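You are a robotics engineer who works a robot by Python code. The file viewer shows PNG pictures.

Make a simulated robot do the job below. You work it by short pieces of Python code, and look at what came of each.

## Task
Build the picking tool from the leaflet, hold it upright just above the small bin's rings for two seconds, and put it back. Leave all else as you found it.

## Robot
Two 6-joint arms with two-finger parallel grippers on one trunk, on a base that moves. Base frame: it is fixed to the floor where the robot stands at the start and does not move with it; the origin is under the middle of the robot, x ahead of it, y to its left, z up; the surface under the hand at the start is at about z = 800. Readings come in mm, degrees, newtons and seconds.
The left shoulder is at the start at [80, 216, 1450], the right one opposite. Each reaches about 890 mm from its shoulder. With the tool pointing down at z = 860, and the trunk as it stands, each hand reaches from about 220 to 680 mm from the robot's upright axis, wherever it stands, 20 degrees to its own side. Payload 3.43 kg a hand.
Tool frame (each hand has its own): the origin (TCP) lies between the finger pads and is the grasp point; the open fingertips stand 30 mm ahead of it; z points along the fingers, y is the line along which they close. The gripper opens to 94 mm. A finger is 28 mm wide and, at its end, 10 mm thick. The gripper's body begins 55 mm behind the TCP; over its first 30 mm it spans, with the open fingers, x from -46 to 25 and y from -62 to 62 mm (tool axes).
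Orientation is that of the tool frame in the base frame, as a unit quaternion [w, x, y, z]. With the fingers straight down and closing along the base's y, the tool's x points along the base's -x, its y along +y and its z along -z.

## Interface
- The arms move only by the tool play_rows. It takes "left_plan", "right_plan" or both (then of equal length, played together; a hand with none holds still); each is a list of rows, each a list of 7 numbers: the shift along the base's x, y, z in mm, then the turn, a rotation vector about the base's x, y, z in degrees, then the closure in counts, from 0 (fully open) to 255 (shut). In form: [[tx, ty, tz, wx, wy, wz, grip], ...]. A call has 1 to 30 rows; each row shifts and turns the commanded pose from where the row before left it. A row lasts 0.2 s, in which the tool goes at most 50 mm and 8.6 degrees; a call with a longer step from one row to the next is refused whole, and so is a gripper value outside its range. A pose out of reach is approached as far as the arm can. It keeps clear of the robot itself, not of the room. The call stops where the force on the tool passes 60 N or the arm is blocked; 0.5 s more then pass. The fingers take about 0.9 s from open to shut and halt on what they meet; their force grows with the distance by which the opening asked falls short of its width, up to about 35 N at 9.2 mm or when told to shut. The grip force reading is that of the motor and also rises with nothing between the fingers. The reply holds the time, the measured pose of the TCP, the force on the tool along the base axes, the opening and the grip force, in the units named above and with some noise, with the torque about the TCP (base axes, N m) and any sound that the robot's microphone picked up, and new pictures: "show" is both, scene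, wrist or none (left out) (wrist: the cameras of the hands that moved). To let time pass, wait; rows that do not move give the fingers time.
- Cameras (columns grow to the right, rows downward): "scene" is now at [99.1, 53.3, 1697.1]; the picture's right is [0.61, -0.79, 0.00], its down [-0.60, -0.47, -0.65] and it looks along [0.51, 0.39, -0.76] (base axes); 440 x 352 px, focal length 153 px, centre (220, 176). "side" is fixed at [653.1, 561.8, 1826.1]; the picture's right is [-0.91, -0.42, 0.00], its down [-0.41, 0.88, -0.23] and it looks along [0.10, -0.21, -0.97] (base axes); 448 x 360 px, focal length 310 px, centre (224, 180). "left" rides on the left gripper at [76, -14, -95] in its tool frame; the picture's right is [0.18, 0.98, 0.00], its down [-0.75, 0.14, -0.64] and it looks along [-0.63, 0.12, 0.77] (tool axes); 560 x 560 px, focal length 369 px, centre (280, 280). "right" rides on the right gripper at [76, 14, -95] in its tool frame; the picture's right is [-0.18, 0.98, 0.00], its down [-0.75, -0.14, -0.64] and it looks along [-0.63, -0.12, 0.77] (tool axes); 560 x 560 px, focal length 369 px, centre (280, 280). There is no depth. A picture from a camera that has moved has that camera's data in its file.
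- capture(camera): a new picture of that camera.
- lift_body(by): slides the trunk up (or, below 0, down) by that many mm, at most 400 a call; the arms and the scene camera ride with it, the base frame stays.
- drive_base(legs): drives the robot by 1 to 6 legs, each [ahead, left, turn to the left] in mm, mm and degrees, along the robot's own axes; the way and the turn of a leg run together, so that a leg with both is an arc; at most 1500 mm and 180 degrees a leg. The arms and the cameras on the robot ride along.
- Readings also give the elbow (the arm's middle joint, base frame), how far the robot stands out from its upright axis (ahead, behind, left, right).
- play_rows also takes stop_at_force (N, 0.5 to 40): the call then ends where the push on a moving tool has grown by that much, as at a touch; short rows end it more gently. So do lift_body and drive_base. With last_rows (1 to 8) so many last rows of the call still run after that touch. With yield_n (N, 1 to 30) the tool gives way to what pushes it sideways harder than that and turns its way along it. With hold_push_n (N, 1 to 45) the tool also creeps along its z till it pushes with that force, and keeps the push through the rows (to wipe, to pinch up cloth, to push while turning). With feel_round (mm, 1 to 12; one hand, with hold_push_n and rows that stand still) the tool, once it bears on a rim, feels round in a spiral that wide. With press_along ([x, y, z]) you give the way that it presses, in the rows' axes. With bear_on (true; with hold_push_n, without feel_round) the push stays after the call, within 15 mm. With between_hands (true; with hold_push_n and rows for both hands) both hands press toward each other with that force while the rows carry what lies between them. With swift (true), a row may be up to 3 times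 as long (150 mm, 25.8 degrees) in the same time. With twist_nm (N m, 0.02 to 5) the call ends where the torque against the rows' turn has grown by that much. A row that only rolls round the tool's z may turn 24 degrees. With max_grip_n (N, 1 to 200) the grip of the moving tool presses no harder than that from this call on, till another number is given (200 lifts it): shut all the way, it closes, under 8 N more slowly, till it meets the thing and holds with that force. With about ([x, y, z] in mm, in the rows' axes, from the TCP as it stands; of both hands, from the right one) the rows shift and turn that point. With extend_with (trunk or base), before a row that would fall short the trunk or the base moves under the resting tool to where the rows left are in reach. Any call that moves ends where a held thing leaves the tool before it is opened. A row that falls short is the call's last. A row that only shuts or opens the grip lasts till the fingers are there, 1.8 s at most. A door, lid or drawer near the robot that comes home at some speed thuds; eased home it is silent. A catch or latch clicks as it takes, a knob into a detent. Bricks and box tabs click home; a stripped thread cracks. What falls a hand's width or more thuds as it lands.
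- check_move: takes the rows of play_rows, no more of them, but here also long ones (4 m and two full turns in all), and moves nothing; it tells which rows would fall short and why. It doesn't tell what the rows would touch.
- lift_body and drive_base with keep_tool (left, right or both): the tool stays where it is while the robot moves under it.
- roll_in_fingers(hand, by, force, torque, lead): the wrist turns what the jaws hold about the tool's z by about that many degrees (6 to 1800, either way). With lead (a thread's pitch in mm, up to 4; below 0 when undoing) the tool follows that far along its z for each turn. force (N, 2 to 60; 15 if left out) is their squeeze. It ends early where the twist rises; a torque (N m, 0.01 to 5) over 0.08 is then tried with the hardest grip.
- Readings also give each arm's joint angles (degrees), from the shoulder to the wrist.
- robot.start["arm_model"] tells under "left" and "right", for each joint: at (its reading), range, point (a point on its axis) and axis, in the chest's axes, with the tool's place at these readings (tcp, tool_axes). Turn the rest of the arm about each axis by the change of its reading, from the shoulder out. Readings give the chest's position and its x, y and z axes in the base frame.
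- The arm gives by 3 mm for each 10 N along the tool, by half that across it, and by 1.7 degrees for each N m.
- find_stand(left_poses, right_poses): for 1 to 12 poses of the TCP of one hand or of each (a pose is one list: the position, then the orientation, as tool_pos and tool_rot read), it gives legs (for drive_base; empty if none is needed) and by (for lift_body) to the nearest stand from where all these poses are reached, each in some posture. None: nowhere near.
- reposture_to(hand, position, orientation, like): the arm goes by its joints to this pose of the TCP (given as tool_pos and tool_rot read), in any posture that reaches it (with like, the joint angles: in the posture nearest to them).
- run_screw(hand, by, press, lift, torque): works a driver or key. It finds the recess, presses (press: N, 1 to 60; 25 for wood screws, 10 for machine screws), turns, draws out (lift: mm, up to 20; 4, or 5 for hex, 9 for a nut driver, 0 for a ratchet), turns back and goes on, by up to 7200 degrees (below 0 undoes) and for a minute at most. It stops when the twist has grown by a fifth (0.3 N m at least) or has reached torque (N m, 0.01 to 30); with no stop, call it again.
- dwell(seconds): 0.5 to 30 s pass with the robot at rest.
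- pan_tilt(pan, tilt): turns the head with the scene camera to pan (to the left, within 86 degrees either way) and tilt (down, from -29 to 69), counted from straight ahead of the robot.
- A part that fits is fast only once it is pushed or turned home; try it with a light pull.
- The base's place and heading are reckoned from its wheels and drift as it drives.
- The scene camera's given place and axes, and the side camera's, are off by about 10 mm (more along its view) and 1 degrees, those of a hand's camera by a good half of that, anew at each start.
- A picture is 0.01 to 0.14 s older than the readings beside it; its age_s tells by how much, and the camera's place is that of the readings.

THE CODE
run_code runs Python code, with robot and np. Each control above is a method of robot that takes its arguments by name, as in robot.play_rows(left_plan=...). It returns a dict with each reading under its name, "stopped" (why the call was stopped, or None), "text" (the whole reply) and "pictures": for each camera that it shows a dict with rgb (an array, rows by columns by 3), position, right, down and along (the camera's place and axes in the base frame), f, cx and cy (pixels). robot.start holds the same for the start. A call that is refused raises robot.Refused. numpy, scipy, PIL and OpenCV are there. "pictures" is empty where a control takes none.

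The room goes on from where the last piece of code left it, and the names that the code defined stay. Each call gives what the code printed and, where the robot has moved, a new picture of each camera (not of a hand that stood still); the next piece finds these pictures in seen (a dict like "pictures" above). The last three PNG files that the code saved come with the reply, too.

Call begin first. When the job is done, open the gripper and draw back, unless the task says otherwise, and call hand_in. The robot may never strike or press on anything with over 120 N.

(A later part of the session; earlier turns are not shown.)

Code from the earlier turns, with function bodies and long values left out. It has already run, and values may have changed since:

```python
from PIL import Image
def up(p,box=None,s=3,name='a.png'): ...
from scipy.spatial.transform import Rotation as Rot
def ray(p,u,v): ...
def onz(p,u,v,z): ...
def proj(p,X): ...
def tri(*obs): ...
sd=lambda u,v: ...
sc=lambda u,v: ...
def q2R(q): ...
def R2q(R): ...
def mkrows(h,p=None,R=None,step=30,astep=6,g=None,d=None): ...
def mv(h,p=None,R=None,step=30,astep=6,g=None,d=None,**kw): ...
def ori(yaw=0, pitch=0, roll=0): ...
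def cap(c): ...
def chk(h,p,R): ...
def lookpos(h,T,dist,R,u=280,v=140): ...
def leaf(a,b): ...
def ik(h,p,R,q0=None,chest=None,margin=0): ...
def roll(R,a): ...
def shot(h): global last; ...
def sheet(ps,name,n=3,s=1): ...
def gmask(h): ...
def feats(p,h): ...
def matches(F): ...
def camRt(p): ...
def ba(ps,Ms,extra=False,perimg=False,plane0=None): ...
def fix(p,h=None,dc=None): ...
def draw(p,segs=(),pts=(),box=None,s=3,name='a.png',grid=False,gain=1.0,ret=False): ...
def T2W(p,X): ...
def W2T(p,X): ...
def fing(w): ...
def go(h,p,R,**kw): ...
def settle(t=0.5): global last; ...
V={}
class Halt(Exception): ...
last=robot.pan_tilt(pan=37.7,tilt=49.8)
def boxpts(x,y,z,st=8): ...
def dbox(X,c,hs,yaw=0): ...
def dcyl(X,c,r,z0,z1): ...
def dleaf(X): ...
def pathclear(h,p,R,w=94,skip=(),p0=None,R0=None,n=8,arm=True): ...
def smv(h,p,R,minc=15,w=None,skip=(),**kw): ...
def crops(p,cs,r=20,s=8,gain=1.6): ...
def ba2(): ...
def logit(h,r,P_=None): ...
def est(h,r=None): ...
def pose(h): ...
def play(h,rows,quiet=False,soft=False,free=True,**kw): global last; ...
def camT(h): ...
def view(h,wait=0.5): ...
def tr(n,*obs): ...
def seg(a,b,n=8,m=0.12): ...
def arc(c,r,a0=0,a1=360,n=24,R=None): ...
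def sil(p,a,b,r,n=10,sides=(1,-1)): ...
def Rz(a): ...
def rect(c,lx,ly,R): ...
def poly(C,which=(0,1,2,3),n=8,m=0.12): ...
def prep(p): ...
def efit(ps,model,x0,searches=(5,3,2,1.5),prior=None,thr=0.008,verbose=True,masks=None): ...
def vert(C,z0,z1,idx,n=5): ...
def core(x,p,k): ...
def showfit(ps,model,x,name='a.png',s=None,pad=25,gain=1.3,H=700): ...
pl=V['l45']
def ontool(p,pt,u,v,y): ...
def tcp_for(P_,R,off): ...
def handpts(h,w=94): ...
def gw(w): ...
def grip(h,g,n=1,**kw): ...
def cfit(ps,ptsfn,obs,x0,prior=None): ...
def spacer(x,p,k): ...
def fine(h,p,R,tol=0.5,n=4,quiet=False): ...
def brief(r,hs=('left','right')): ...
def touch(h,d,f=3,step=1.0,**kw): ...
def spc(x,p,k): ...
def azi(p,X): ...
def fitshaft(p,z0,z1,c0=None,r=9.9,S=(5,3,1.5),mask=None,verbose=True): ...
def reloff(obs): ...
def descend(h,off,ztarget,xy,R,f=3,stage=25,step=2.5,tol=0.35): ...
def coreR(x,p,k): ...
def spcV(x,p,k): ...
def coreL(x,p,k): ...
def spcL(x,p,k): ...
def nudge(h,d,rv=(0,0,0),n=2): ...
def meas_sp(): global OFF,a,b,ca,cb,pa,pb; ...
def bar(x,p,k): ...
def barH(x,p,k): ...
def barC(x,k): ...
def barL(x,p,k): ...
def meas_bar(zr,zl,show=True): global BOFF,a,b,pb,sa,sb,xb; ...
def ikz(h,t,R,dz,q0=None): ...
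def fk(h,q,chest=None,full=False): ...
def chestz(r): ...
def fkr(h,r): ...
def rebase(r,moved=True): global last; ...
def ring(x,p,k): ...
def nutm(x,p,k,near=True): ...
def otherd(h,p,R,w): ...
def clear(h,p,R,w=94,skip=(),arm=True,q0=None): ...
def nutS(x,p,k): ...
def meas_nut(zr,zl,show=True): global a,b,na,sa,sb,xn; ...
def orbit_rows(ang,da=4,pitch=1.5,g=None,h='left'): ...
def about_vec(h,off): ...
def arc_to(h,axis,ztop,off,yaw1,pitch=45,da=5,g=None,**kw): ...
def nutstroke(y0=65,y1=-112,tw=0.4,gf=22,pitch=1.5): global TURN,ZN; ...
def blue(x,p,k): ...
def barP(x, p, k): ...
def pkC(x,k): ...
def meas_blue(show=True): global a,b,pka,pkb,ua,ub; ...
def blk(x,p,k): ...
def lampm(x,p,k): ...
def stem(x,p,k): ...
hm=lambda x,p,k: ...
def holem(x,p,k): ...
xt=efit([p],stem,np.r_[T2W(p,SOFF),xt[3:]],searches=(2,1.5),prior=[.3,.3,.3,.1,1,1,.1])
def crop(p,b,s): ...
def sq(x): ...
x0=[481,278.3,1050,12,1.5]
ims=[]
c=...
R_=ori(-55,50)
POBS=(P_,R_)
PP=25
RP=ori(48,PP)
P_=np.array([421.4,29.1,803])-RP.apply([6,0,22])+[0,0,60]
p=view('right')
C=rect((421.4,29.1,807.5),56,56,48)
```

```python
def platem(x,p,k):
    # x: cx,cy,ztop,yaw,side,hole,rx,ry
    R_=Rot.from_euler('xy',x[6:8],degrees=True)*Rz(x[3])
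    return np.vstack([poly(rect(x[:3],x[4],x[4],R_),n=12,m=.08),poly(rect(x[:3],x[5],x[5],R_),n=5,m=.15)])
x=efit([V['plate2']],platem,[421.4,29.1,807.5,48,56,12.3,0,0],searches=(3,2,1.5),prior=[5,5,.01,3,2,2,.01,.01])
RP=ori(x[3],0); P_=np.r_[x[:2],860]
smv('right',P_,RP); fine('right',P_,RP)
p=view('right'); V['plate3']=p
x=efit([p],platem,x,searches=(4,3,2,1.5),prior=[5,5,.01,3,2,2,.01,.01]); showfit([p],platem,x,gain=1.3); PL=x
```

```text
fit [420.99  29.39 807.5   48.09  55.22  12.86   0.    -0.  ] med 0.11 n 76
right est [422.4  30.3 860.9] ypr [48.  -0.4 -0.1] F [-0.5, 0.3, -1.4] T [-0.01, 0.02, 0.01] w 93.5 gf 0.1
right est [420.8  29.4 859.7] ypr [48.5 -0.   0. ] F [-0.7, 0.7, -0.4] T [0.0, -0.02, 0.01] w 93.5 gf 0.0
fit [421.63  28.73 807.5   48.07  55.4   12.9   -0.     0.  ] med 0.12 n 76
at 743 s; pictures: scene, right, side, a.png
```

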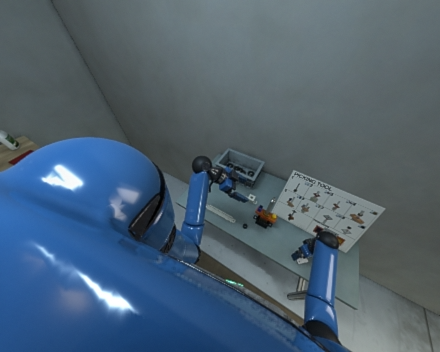

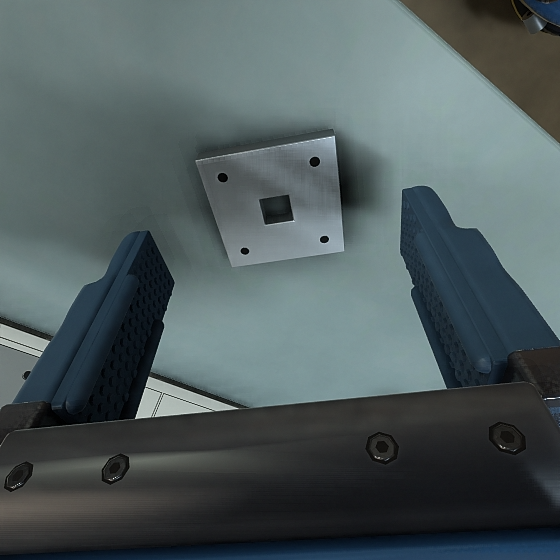

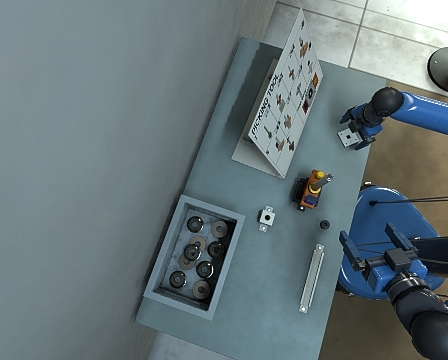

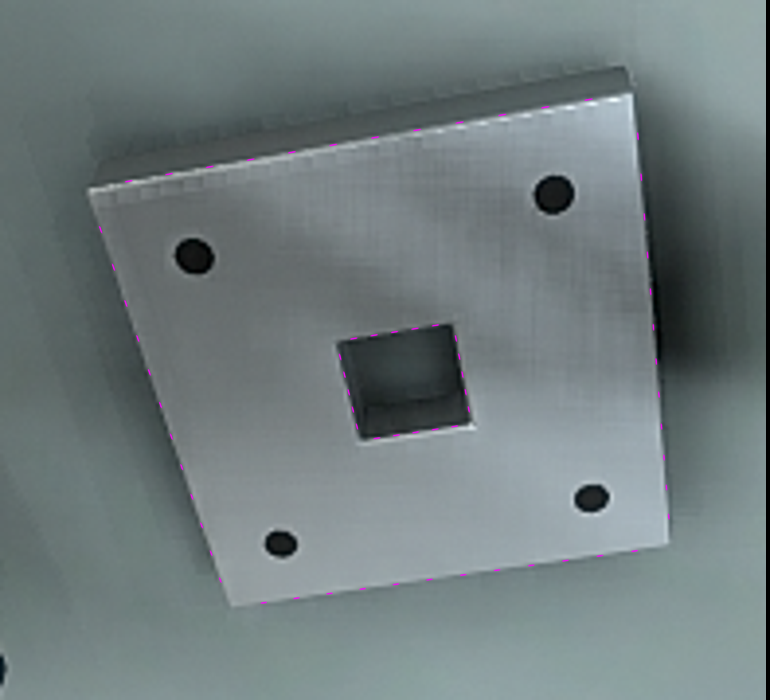

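```python
x=efit([p],platem,np.r_[PL[:4],56,13,0,0],searches=(3,2,1.5),prior=[5,5,3,3,.01,2,.01,.01]); PL=x
grip('right',gw(70),2)
RP=ori(PL[3],0)
descend('right',np.zeros(3),836,PL[:2],RP,f=3,stage=15,step=3)
fine('right',np.r_[PL[:2],835],RP)
touch('right',[0,0,-8],f=3,step=0.7)
p=view('right'); brief(last,('right',))
x=efit([p],platem,PL,searches=(5,3,2,1.5),prior=[5,5,3,3,.01,2,.01,.01]); showfit([p],platem,x,gain=1.3,pad=50); print(W2T(p,x[:3]))
```

```text
fit [422.34  29.26 805.98  48.07  56.    13.04  -0.     0.  ] med 0.12 n 76
right est [421.9  29.5 859.9] ypr [48.3 -0.   0. ] F [0.39, 0.08, 0.05] T [0.02, -0.01, 0.01] w 69.7 gf 0.1
part [420.98  30.1  845.41] F [-0.8, -0.6, 0.0]
part [421.25  29.4  835.24] F [0.9, 0.6, -1.1]
right est [422.3  28.6 834.4] ypr [47.8 -0.1  0. ] F [-1.1, -0.4, -0.1] T [0.02, 0.03, 0.01] w 69.7 gf 0.0
right est [422.7  29.3 830. ] ypr [47.8 -0.1  0. ] F [0.1, -0.6, 0.8] T [0.05, 0.04, 0.01] w 69.7 gf 0.1
STOPPED stopped in row 8 (right hand): the force on the tool changed by as much as was asked; the commanded pose now lies on the row's line, as far along as the tool got
  >> stopped in row 8 (right hand): the force on the tool changed by as much as was asked; the commanded pose now lies on the row's line, as far along as the tool got
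right est [420.6  29.1 829.4] ypr [47.8 -0.1  0. ] F [-0.17, 0.12, 0.8] T [-0.01, 0.01, 0.03] w 69.7 gf 0.4
fit [420.82  28.84 805.36  48.01  56.    12.97  -0.     0.  ] med 0.1 n 76
[ 0.09 -0.32 24.08]
at 752 s; pictures: scene, right, side, a.png
```

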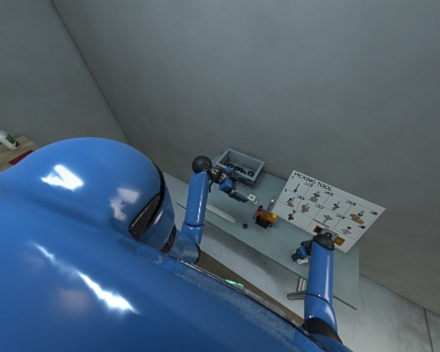

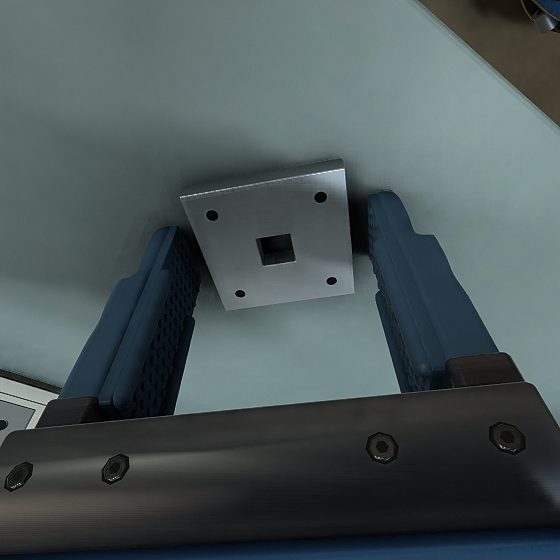

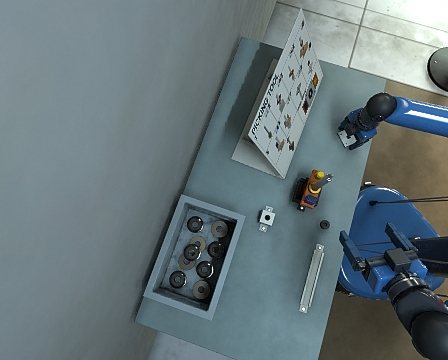

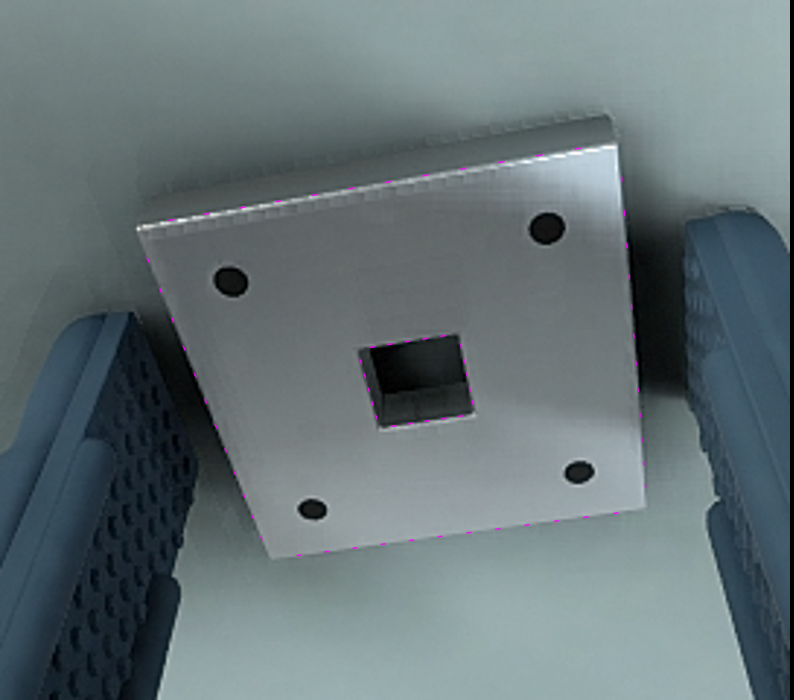

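```python
nudge('right',[0,0,0.8])
grip('right',255,2,max_grip_n=30); settle(); brief(last,('right',))
touch('right',[0,0,15],f=8,step=3)
p=view('right'); brief(last,('right',))
x0=np.r_[T2W(p,[0,0,24.8]),48,56,13,0,0]
x=efit([p],platem,x0,searches=(5,3,2,1.5),prior=[5,5,3,3,.01,2,5,5]); showfit([p],platem,x,gain=1.3,pad=50); print(W2T(p,x[:3]))
```

```text
right est [421.2  28.8 830.7] ypr [48.3  0.4 -0. ] F [-0.01, -0.15, 0.1] T [0.02, 0.03, 0.01] w 55.2 gf 27.3
right est [421.2  28.4 830.7] ypr [48.3  0.4 -0. ] F [-0.28, -0.37, -0.12] T [0.0, 0.04, 0.01] w 55.2 gf 27.5
right est [422.8  28.2 846.6] ypr [48.3  0.4 -0. ] F [0.1, 0.2, -1.2] T [0.02, -0.04, 0.02] w 55.2 gf 27.2
right est [422.4  28.2 846.1] ypr [48.3  0.4 -0. ] F [-0.04, 0.37, -0.79] T [0.0, -0.01, 0.0] w 55.2 gf 26.3
fit [422.82  28.23 821.13  48.03  56.    13.1    0.22  -0.19] med 0.17 n 76
[-0.13 -0.32 24.92]
at 756 s; pictures: scene, right, side, a.png
```

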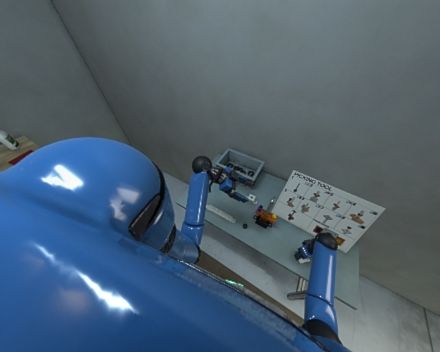

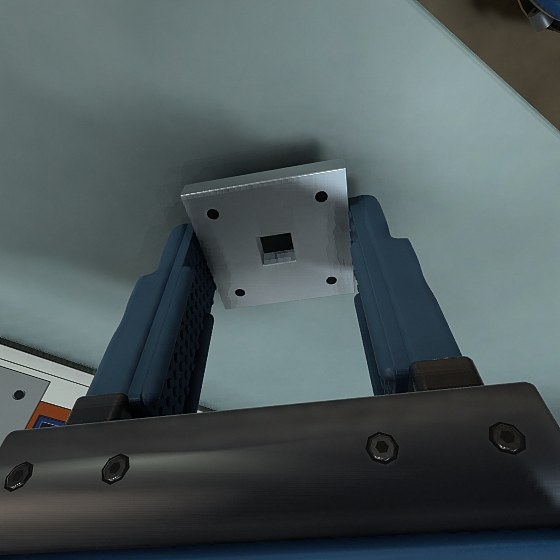

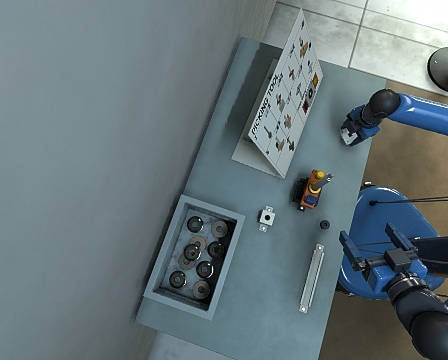

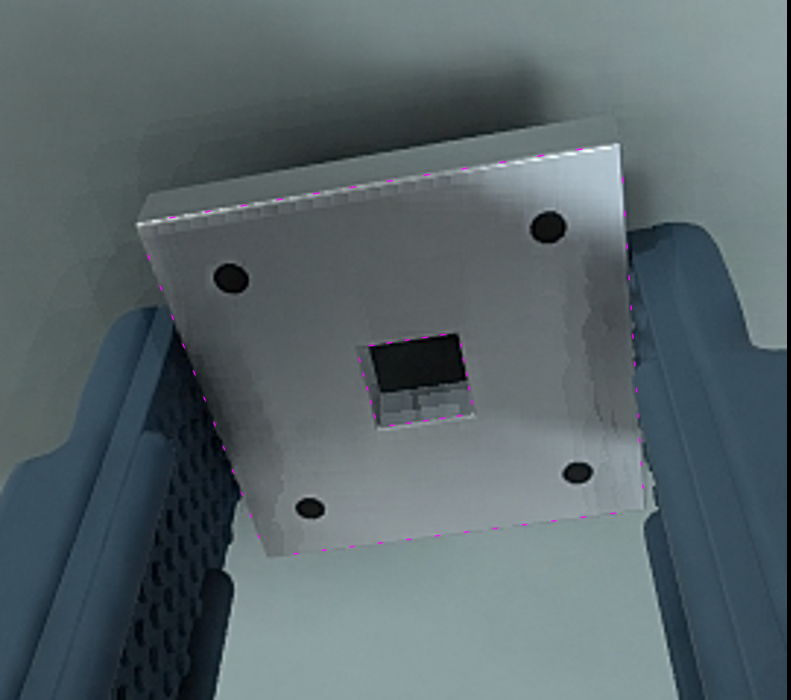

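```python
POFF=np.array([-0.13,-0.32,24.9])
smv('right',(430,60,1000),ori(30,0),skip=('table',),step=20)
r=robot.lift_body(by=50); rebase(r,False)
smv('left',*POBS)
RP=ori(1.5,0)
smv('right',(465,170,1120),RP,step=20)
P_=tcp_for((481,278.3,1095),RP,POFF); print(P_,clear('right',P_,RP,55)[:3])
smv('right',P_,RP,step=15); fine('right',P_,RP)
p=view('right'); pl=view('left',0)
print(last['right_joint angles'])
c=proj(p,(481,278.3,1069))
draw(p,[arc((481,278.3,1069),4)[:,:3]],box=(170,120,380,330),s=4,name='a.png',grid=20,gain=1.3)
c=proj(pl,(481,278.3,1075))
draw(pl,[arc((481,278.3,1069),4)[:,:3]],box=(c[0]-70,c[1]-70,c[0]+70,c[1]+70),s=6,name='b.png',grid=20,gain=1.3)
```

```text
right est [429.9  56.8 999.4] ypr [30.3 -0.2  0.1] F [0.7, 0.0, -0.7] T [-0.01, 0.04, -0.01] w 55.2 gf 27.2
[ -78.75  193.8  1499.5 ] [ 0.    0.   -0.13] [-77.6, 195.2, -0.1] [-76.9, 193.2, 1498.6]
left est [ 375.   411.3 1205. ] ypr [-55.5  50.    0.4] F [-0.12, 0.0, -0.31] T [-0.04, 0.01, 0.0] w 93.7 gf 0.2
right est [ 429.5   56.9 1050.2] ypr [30.4 -0.1  0. ] F [0.14, -0.42, -0.28] T [0.03, 0.05, 0.04] w 55.2 gf 27.7
left est [ 375.4  408.6 1154.4] ypr [-55.5  49.9   0.6] F [0.2, -0.3, -0.5] T [-0.01, -0.01, 0.0] w 93.7 gf 0.2
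Traceback (most recent call last):
  File "code119", line 6, in <module>
    smv('right',(465,170,1120),RP,step=20)
    ~~~^^^^^^^^^^^^^^^^^^^^^^^^^^^^^^^^^^^
  File "code18", line 52, in smv
    if c[0]<minc: raise Halt('clearance %s'%(c,))
                  ^^^^^^^^^^^^^^^^^^^^^^^^^^^^^^^
Halt: clearance (-15.925978722258698, 'IK', 'fail', np.float64(1.0))
at 762 s; pictures: scene, right, side
```

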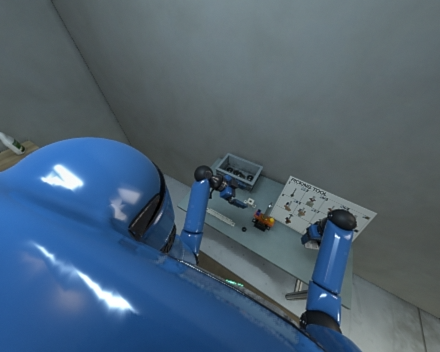

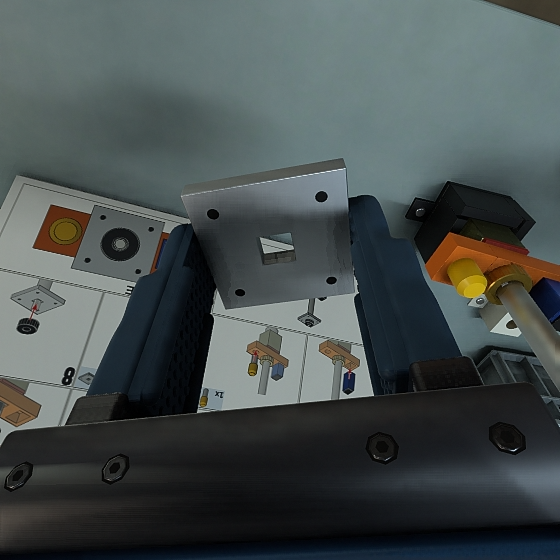

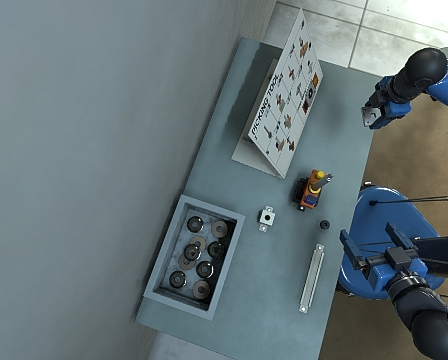

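```python
smv('right',(475,170,1122),ori(15,14),step=20)
P_=tcp_for((481,278.3,1095),RP,POFF); print(P_,clear('right',P_,RP,55)[:3])
smv('right',P_+[0,0,2],ori(1.5,4),step=15,minc=12)
smv('right',P_,RP,step=15,minc=12); fine('right',P_,RP)
p=view('right'); pl=view('left',0)
print(last['right_joint angles'])
c=proj(p,(481,278.3,1069))
draw(p,[arc((481,278.3,1069),4)[:,:3]],box=(170,120,380,330),s=4,name='a.png',grid=20,gain=1.3)
c=proj(pl,(481,278.3,1075))
draw(pl,[arc((481,278.3,1069),4)[:,:3]],box=(c[0]-70,c[1]-70,c[0]+70,c[1]+70),s=6,name='b.png',grid=20,gain=1.3)
```

```text
right est [ 474.   170.9 1123.1] ypr [14.7 14.   0. ] F [0.0, 0.2, -0.5] T [-0.04, -0.02, 0.02] w 55.2 gf 27.1
[ 480.86  278.62 1119.9 ] [(26.9, 'fing', 'shaft'), (75.3, 'hand', 'other hand'), (105.9, 'body', 'shaft')]
right est [ 482.   277.8 1121.6] ypr [1.5 4.4 0.1] F [0.2, 0.0, -1.2] T [-0.01, 0.04, -0.05] w 55.2 gf 27.0
right est [ 482.3  277.5 1120.4] ypr [ 1.5  0.2 -0. ] F [-0.3, -0.1, 0.8] T [0.0, -0.01, -0.03] w 55.2 gf 27.5
right est [ 480.2  278.8 1119.9] ypr [ 1.5  0.2 -0. ] F [0.5, 0.7, 0.4] T [0.01, 0.0, 0.01] w 55.2 gf 27.3
[-32.4, 38.8, 0.0, 73.4, -0.1, -112.0, 30.7]
at 769 s; pictures: scene, right, side, a.png, b.png
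```

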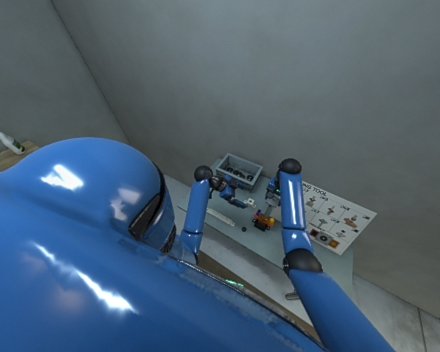

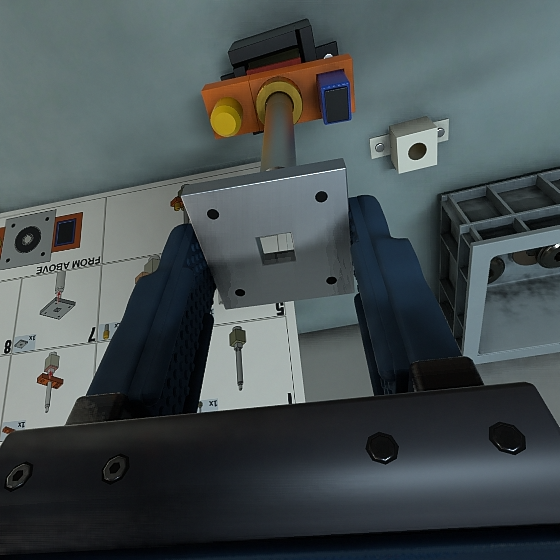

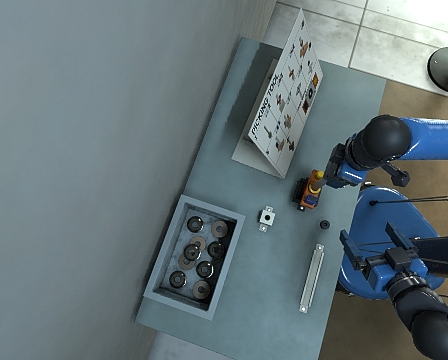

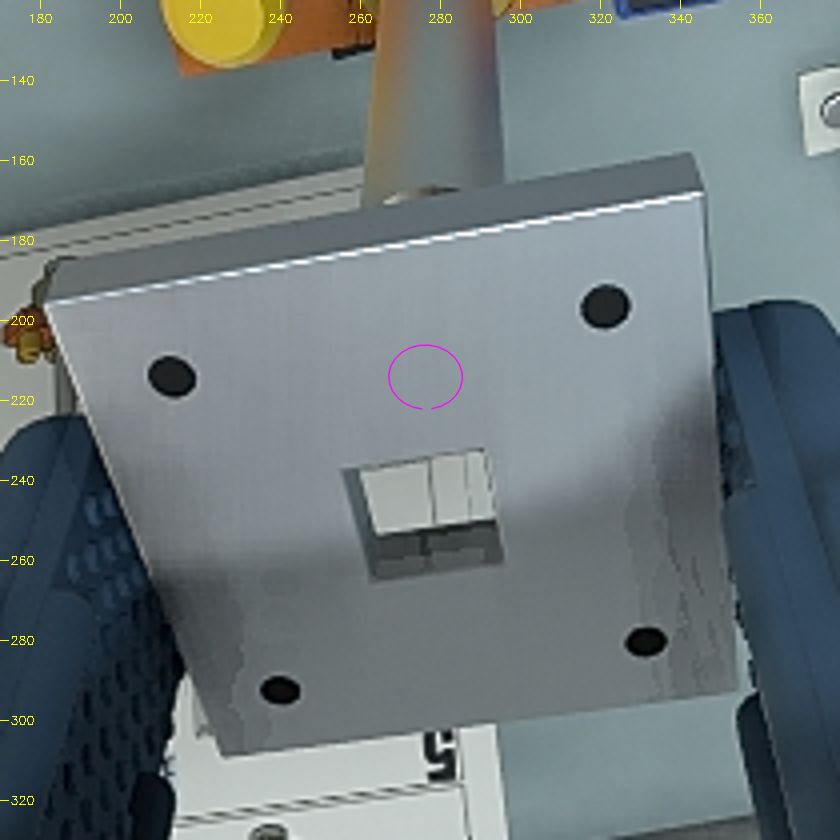

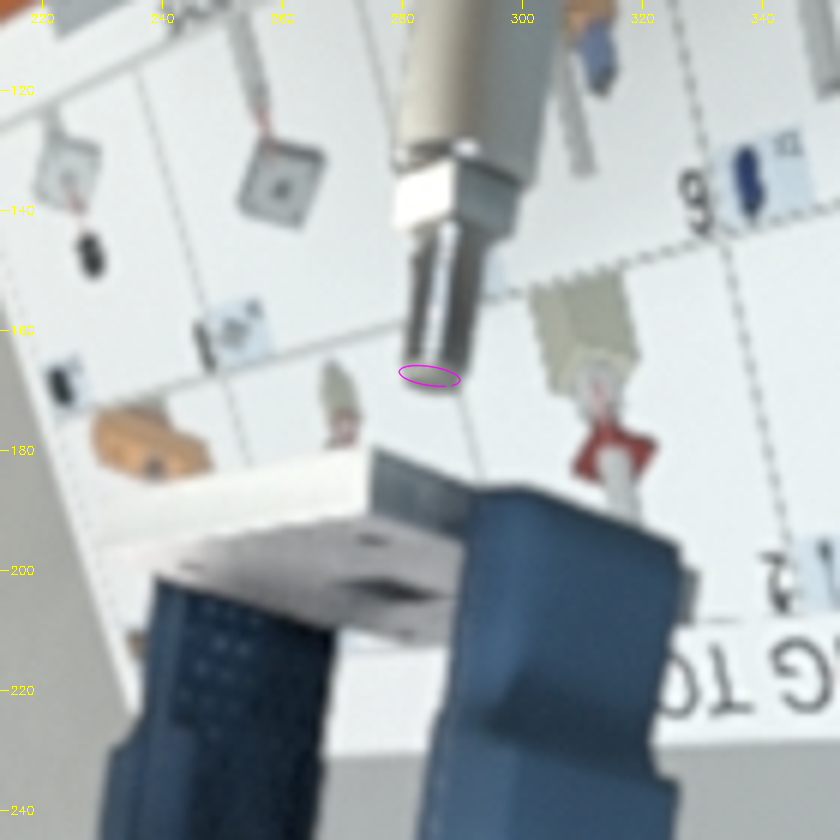

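```python
def barm(x,p,k):
    C=rect((x[0],x[1],900),38,116,x[2]); return poly(C,n=14,m=.05)
xb=efit([p],barm,[481,278.3,1.5],searches=(4,3,2,1.5),prior=[5,5,5]); showfit([p],barm,xb,name='c.png',gain=1.3)
xs,ms=fitshaft(p,950,1030,c0=(481,278.3),r=9.8)
xl,ml=fitshaft(pl,990,1038,c0=(481,278.3),r=9.8)
xp=efit([p],platem,np.r_[T2W(p,POFF),1.5,56,13,0,0],searches=(3,2,1.5),prior=[5,5,3,3,.01,2,5,5]); print(W2T(p,xp[:3]))
def platel(x,p,k):
    R_=Rz(x[3]); C=rect(x[:3],56,56,R_); Cb=C-[0,0,x[4]]
    # corners: 0(-,-) 1(+,-) 2(+,+) 3(-,+)
    return np.vstack([seg(C[3],C[0],8),seg(Cb[3],Cb[0],8),seg(C[3],Cb[3],3,.25),seg(C[3],C[3]+(C[2]-C[3])*.22,3,.2),seg(Cb[3],Cb[3]+(Cb[2]-Cb[3])*.22,3,.2),poly(rect(x[:3],13,13,R_),n=3,m=.25)])
x2=efit([pl],platel,np.r_[xp[:4],8],searches=(4,2,1.5),prior=[3,3,3,.1,1]); showfit([pl],platel,x2,name='b.png',gain=1)
print(reloff([(p,xp[:3],np.r_[xs[:2],1050]),(pl,x2[:3],np.r_[xl[:2],1050])]))
```

```text
fit [482.02 279.01   1.87] med 0.29 n 58
fit [481.32 279.03   9.55] med 0.19 n 30
fit [481.44 278.61   9.7 ] med 0.13 n 31
fit [ 480.73  278.51 1095.05    1.53   56.     13.1     0.42   -0.33] med 0.14 n 76
[-0.22 -0.38 24.81]
fit [ 480.83  277.9  1097.24    1.52    7.74] med 0.3 n 42
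laterals [-0.62 -0.92]
[-0.79 -0.49]
at 769 s; pictures: c.png, b.png
```

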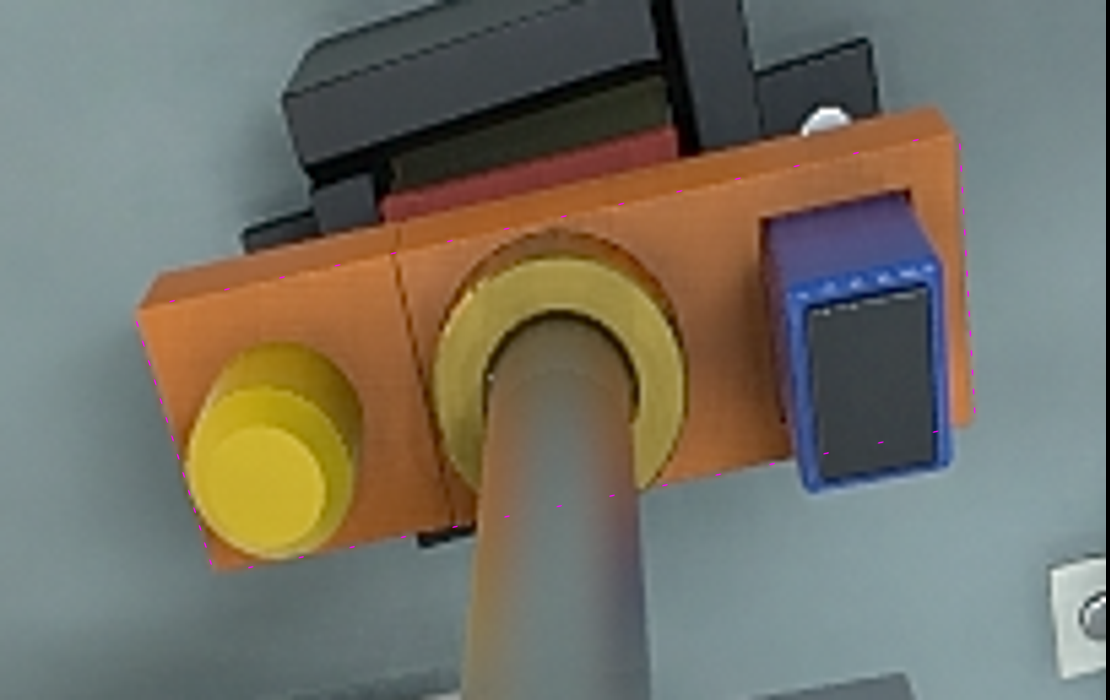

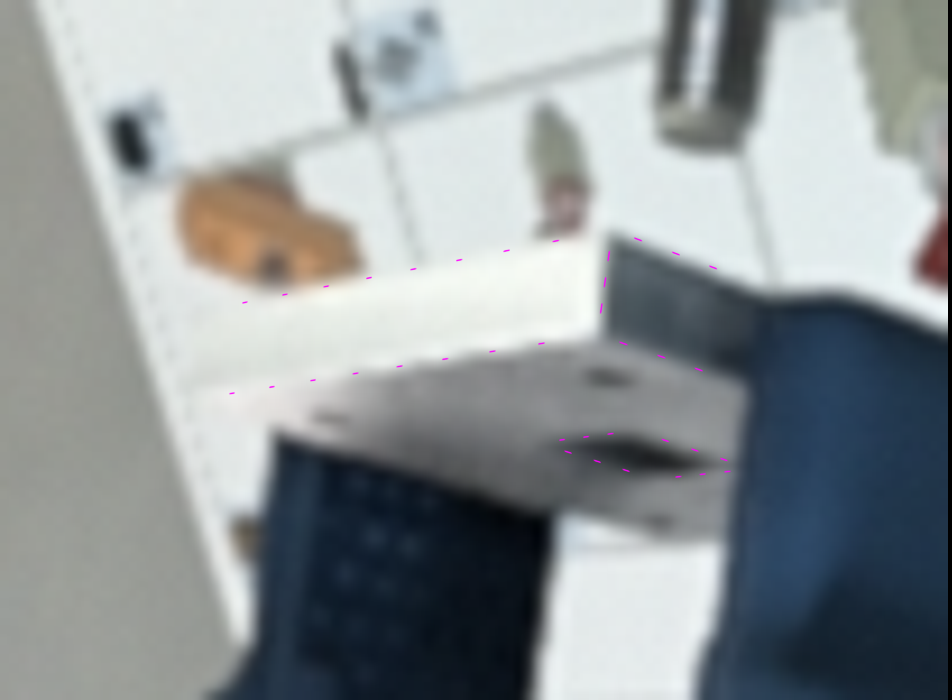

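```python
RP=ori(1.9,0); TXY=np.array([481.3,279.0])
descend('right',POFF,1081,TXY,RP,f=3,stage=14,step=2.5)
fine('right',tcp_for(np.r_[TXY,1080],RP,POFF),RP)
ok=descend('right',POFF,1063,TXY,RP,f=3,stage=9,step=1.0)
p=view('right'); pl=view('left',0); print(ok,T2W(p,POFF)); brief(last,('right',))
draw(p,box=(235,205,320,300),s=9,name='a.png',grid=10,gain=1.3)
c=proj(pl,(481,278.3,1060))
draw(pl,box=(c[0]-60,c[1]-50,c[0]+60,c[1]+50),s=7,name='b.png',grid=20,gain=1)
```

```text
part [ 482.06  278.42 1080.42] F [0.2, -0.4, -1.3]
right est [ 480.2  280.4 1106.3] ypr [ 1.9  0.1 -0. ] F [0.6, 0.1, -0.9] T [-0.01, 0.0, -0.02] w 55.2 gf 27.5
part [ 482.7   279.07 1072.84] F [-0.4, -0.6, 0.1]
part [ 481.03  279.15 1063.1 ] F [0.4, -0.9, -0.6]
True [ 481.07  279.04 1063.05]
right est [ 480.9  279.4 1087.9] ypr [ 1.9  0.1 -0. ] F [-0.23, -0.06, -0.35] T [0.01, -0.02, -0.02] w 55.2 gf 27.3
at 778 s; pictures: scene, right, side, a.png, b.png
```

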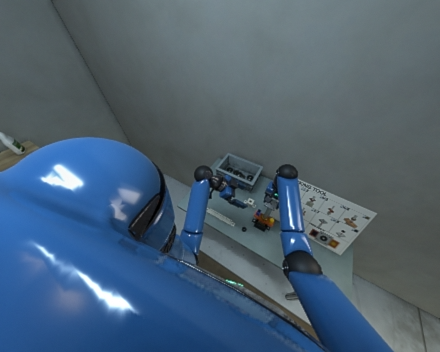

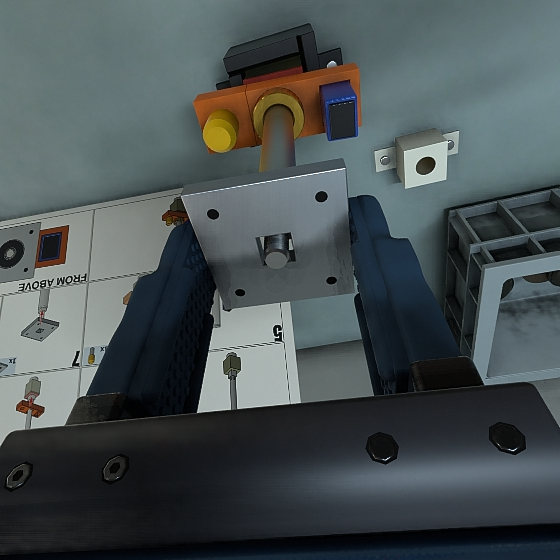

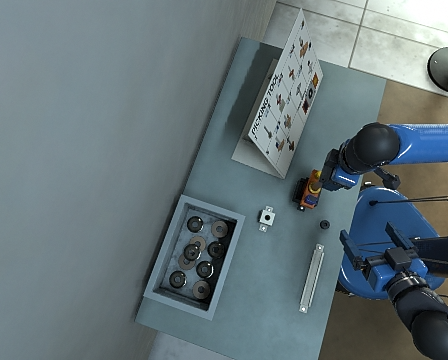

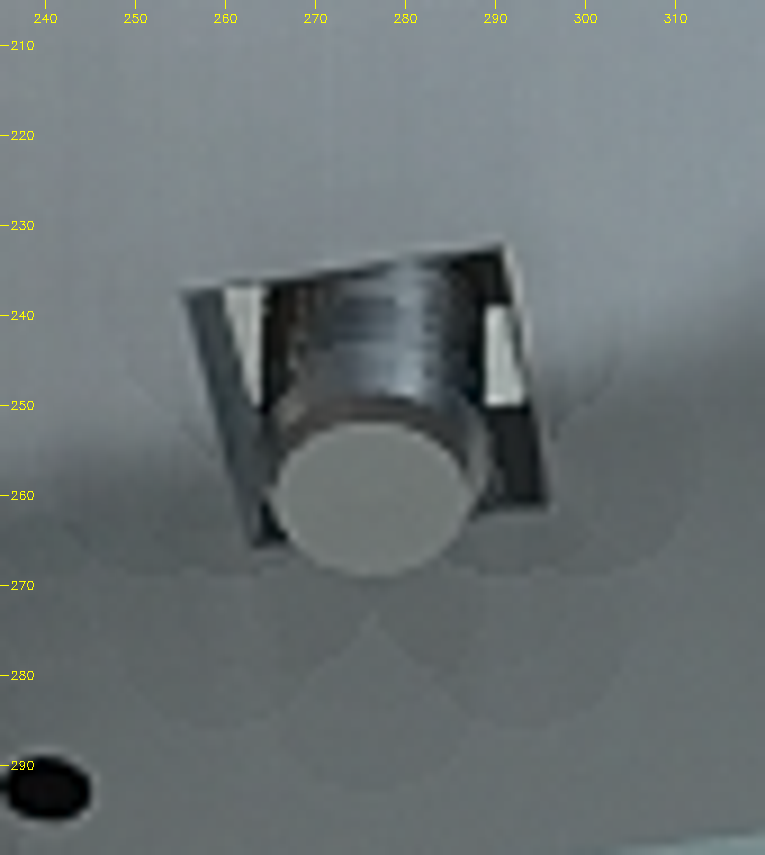

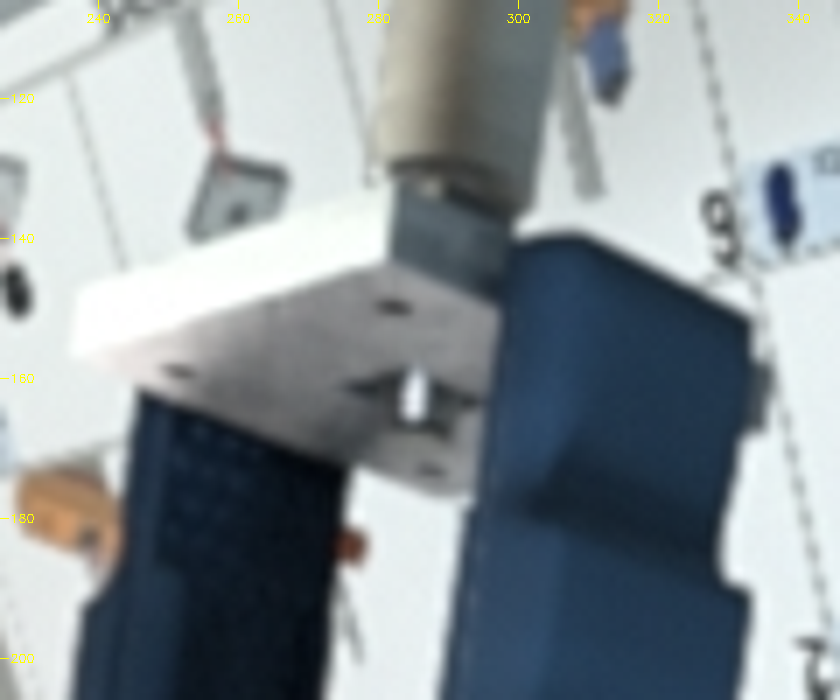

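```python
tipm=lambda x,p,k: arc(x[:3],x[3],0,360,24)
t0=onz(p,(276.4,260.3),1068.5) if True else None
print(t0)
xt=efit([p],tipm,np.r_[t0,3.9],searches=(2,1.5),prior=[3,3,.01,1]); print('tip rel plate',xt[:3]-T2W(p,POFF))
ok=descend('right',POFF,1046,TXY,RP,f=3,stage=6,step=0.8)
p=view('right'); pl=view('left',0); print(ok,T2W(p,POFF)); brief(last,('right',))
draw(p,box=(235,215,320,310),s=9,name='a.png',grid=10,gain=1.3)
c=proj(pl,(481,278.3,1055))
draw(pl,box=(c[0]-60,c[1]-50,c[0]+60,c[1]+50),s=7,name='b.png',grid=20,gain=1)
```

```text
Traceback (most recent call last):
  File "code123", line 2, in <module>
    t0=onz(p,(276.4,260.3),1068.5) if True else None
       ~~~^^^^^^^^^^^^^^^^^^^^^^^^
TypeError: onz() missing 1 required positional argument: 'z'
at 778 s; pictures: none, as the robot has not moved
```

```python
t0=onz(p,276.4,260.3,1068.5)
xt=efit([p],tipm,np.r_[t0,3.9],searches=(2,1.5),prior=[3,3,.01,1]); print('tip rel plate',xt[:3]-T2W(p,POFF))
ok=descend('right',POFF,1046,TXY,RP,f=3,stage=6,step=0.8)
p=view('right'); pl=view('left',0); print(ok,T2W(p,POFF)); brief(last,('right',))
draw(p,box=(235,215,320,310),s=9,name='a.png',grid=10,gain=1.3)
c=proj(pl,(481,278.3,1055))
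draw(pl,box=(c[0]-60,c[1]-50,c[0]+60,c[1]+50),s=7,name='b.png',grid=20,gain=1)
```

```text
fit [ 482.22  278.91 1068.5     4.  ] med 0.07 n 28
tip rel plate [ 1.15 -0.12  5.45]
part [ 481.04  277.92 1055.7 ] F [0.4, 0.2, -0.7]
right est [ 480.8  279.  1079.6] ypr [ 1.9  0.1 -0. ] F [0.2, -0.2, 0.9] T [0.0, 0.01, 0.03] w 55.2 gf 27.7
STOPPED stopped in row 3 (right hand): the force on the tool changed by as much as was asked; the commanded pose now lies on the row's line, as far along as the tool got
  >> stopped in row 3 (right hand): the force on the tool changed by as much as was asked; the commanded pose now lies on the row's line, as far along as the tool got
part [ 480.98  278.64 1054.7 ] F [0.2, -0.2, 0.9]
False [ 480.23  278.1  1054.43]
right est [ 480.   278.4 1079.3] ypr [ 1.9  0.2 -0. ] F [0.74, 0.21, 1.44] T [-0.01, -0.03, 0.01] w 55.2 gf 27.1
at 781 s; pictures: scene, right, side, a.png, b.png
```

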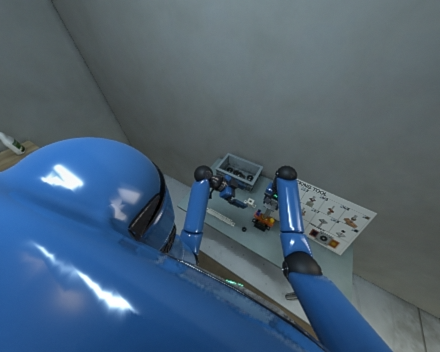

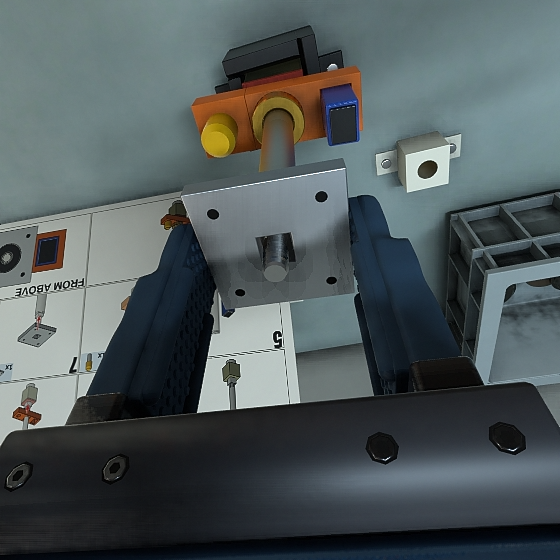

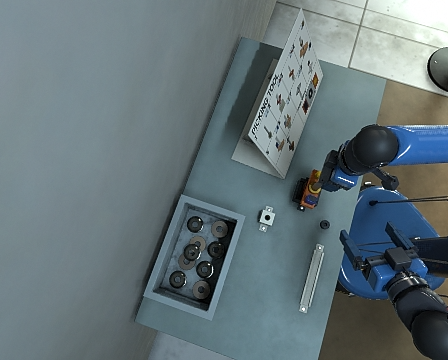

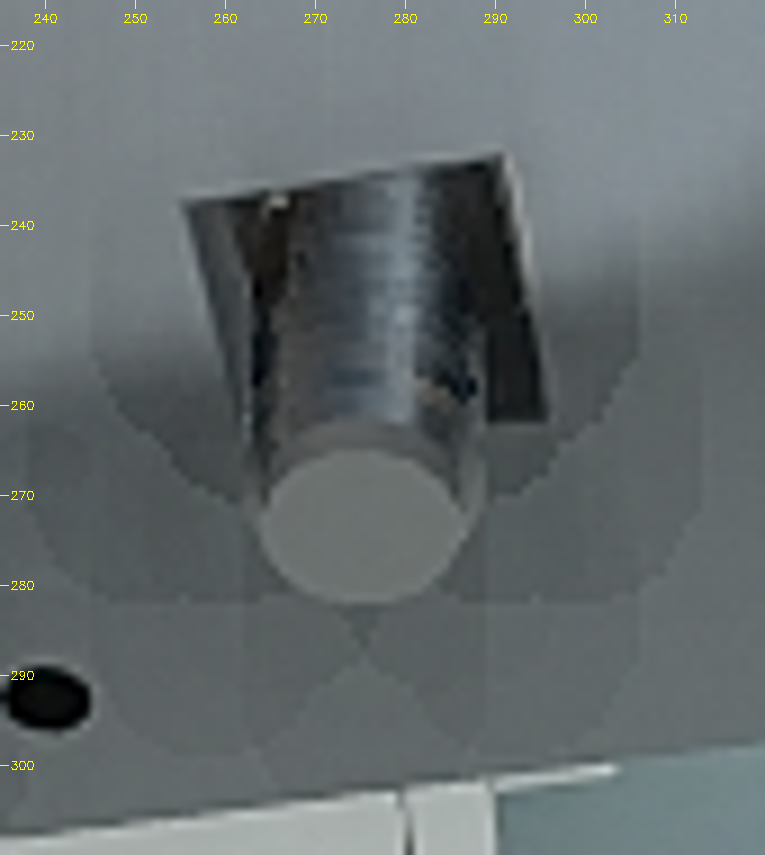

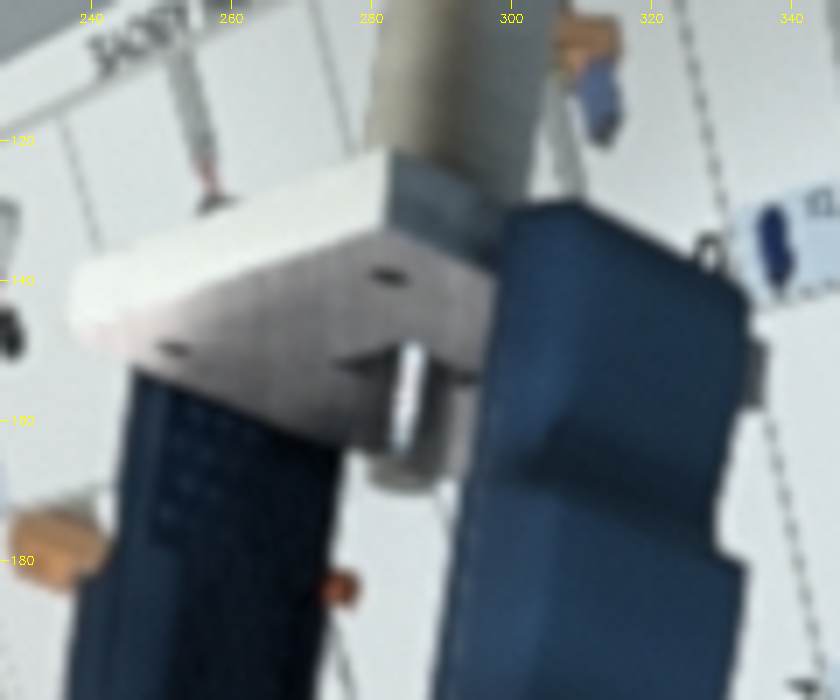

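```python
def platel2(x,p,k):
    R_=Rz(x[3]); C=rect(x[:3],56,56,R_); Cb=C-[0,0,x[4]]
    D=rect(x[:3],38,38,R_)
    return np.vstack([seg(C[3],Cb[3],4,.2),seg(C[0],Cb[0],3,.25),seg(C[3],C[0],8),seg(Cb[3],Cb[0],8),seg(C[3],C[3]+(C[2]-C[3])*.22,3,.2),seg(Cb[3],Cb[3]+(Cb[2]-Cb[3])*.22,3,.2)])
def meas(p,pl):
    xp=efit([p],platem,np.r_[T2W(p,POFF),1.9,56,13,0,0],searches=(2,1.5),prior=[.3,3,.01,3,.01,2,5,5],verbose=False)
    xt=efit([p],tipm,np.r_[481.8,278.7,1068.5,4],searches=(4,2,1.5),prior=[3,3,.01,.1],verbose=False)
    print('plate',xp,'tip',xt)
    xl,ml=fitshaft(pl,990,1030,c0=(481,278.3),r=9.8)
    x2=efit([pl],platel2,np.r_[xp[:2],xp[2]+2,xp[3],7.8],searches=(3,2,1.5),prior=[3,3,3,.1,.3]); showfit([pl],platel2,x2,name='b.png',gain=1)
    showfit([p],tipm,xt,name='a.png')
    return reloff([(p,xp[:3],xt[:3]),(pl,x2[:3],np.r_[xl[:2],1050])])
print(meas(p,pl))
```

```text
plate [ 480.34  278.03 1054.43    2.07   56.     13.34    0.3    -0.31] tip [ 480.49  277.81 1068.5     3.95]
fit [480.75 278.04   9.67] med 0.15 n 31
fit [ 480.1   278.18 1057.25    2.07    7.77] med 0.18 n 34
laterals [ 0.19 -0.42]
[-0.82  0.33]
at 781 s; pictures: b.png, a.png
```

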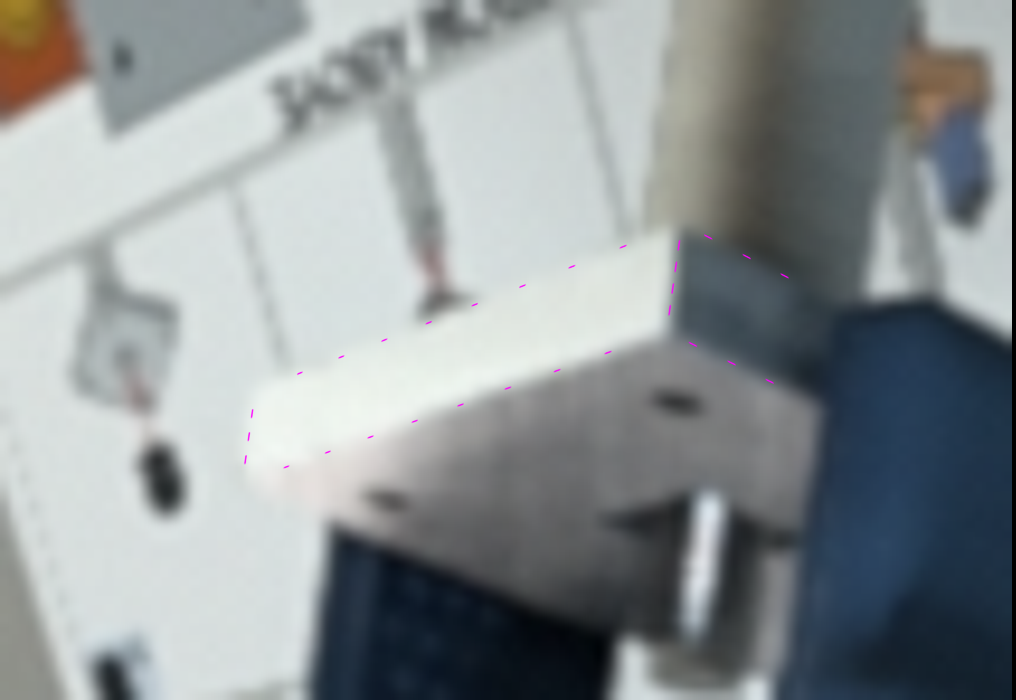

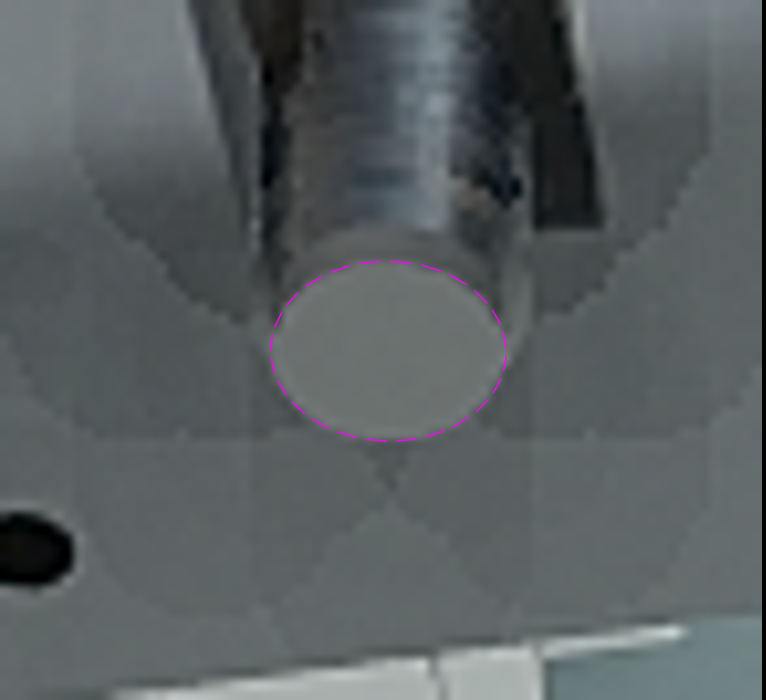

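```python
nudge('right',[1.6,0.1,1.0])
p=view('right'); pl=view('left',0); print(T2W(p,POFF)); brief(last,('right',))
print(meas(p,pl))
```

```text
[ 481.73  279.45 1055.68]
right est [ 481.5  279.7 1080.6] ypr [ 1.9  0.1 -0. ] F [-0.49, 0.17, -0.51] T [0.0, -0.01, -0.01] w 55.2 gf 26.7
plate [ 481.83  279.39 1055.68    2.06   56.     13.31    0.31   -0.19] tip [ 481.42  278.83 1068.5     3.96]
fit [481.15 278.38   9.67] med 0.13 n 31
fit [ 481.4   279.34 1058.27    2.06    7.83] med 0.16 n 34
laterals [0.61 0.81]
[0.62 0.51]
at 783 s; pictures: scene, side, b.png, a.png
```

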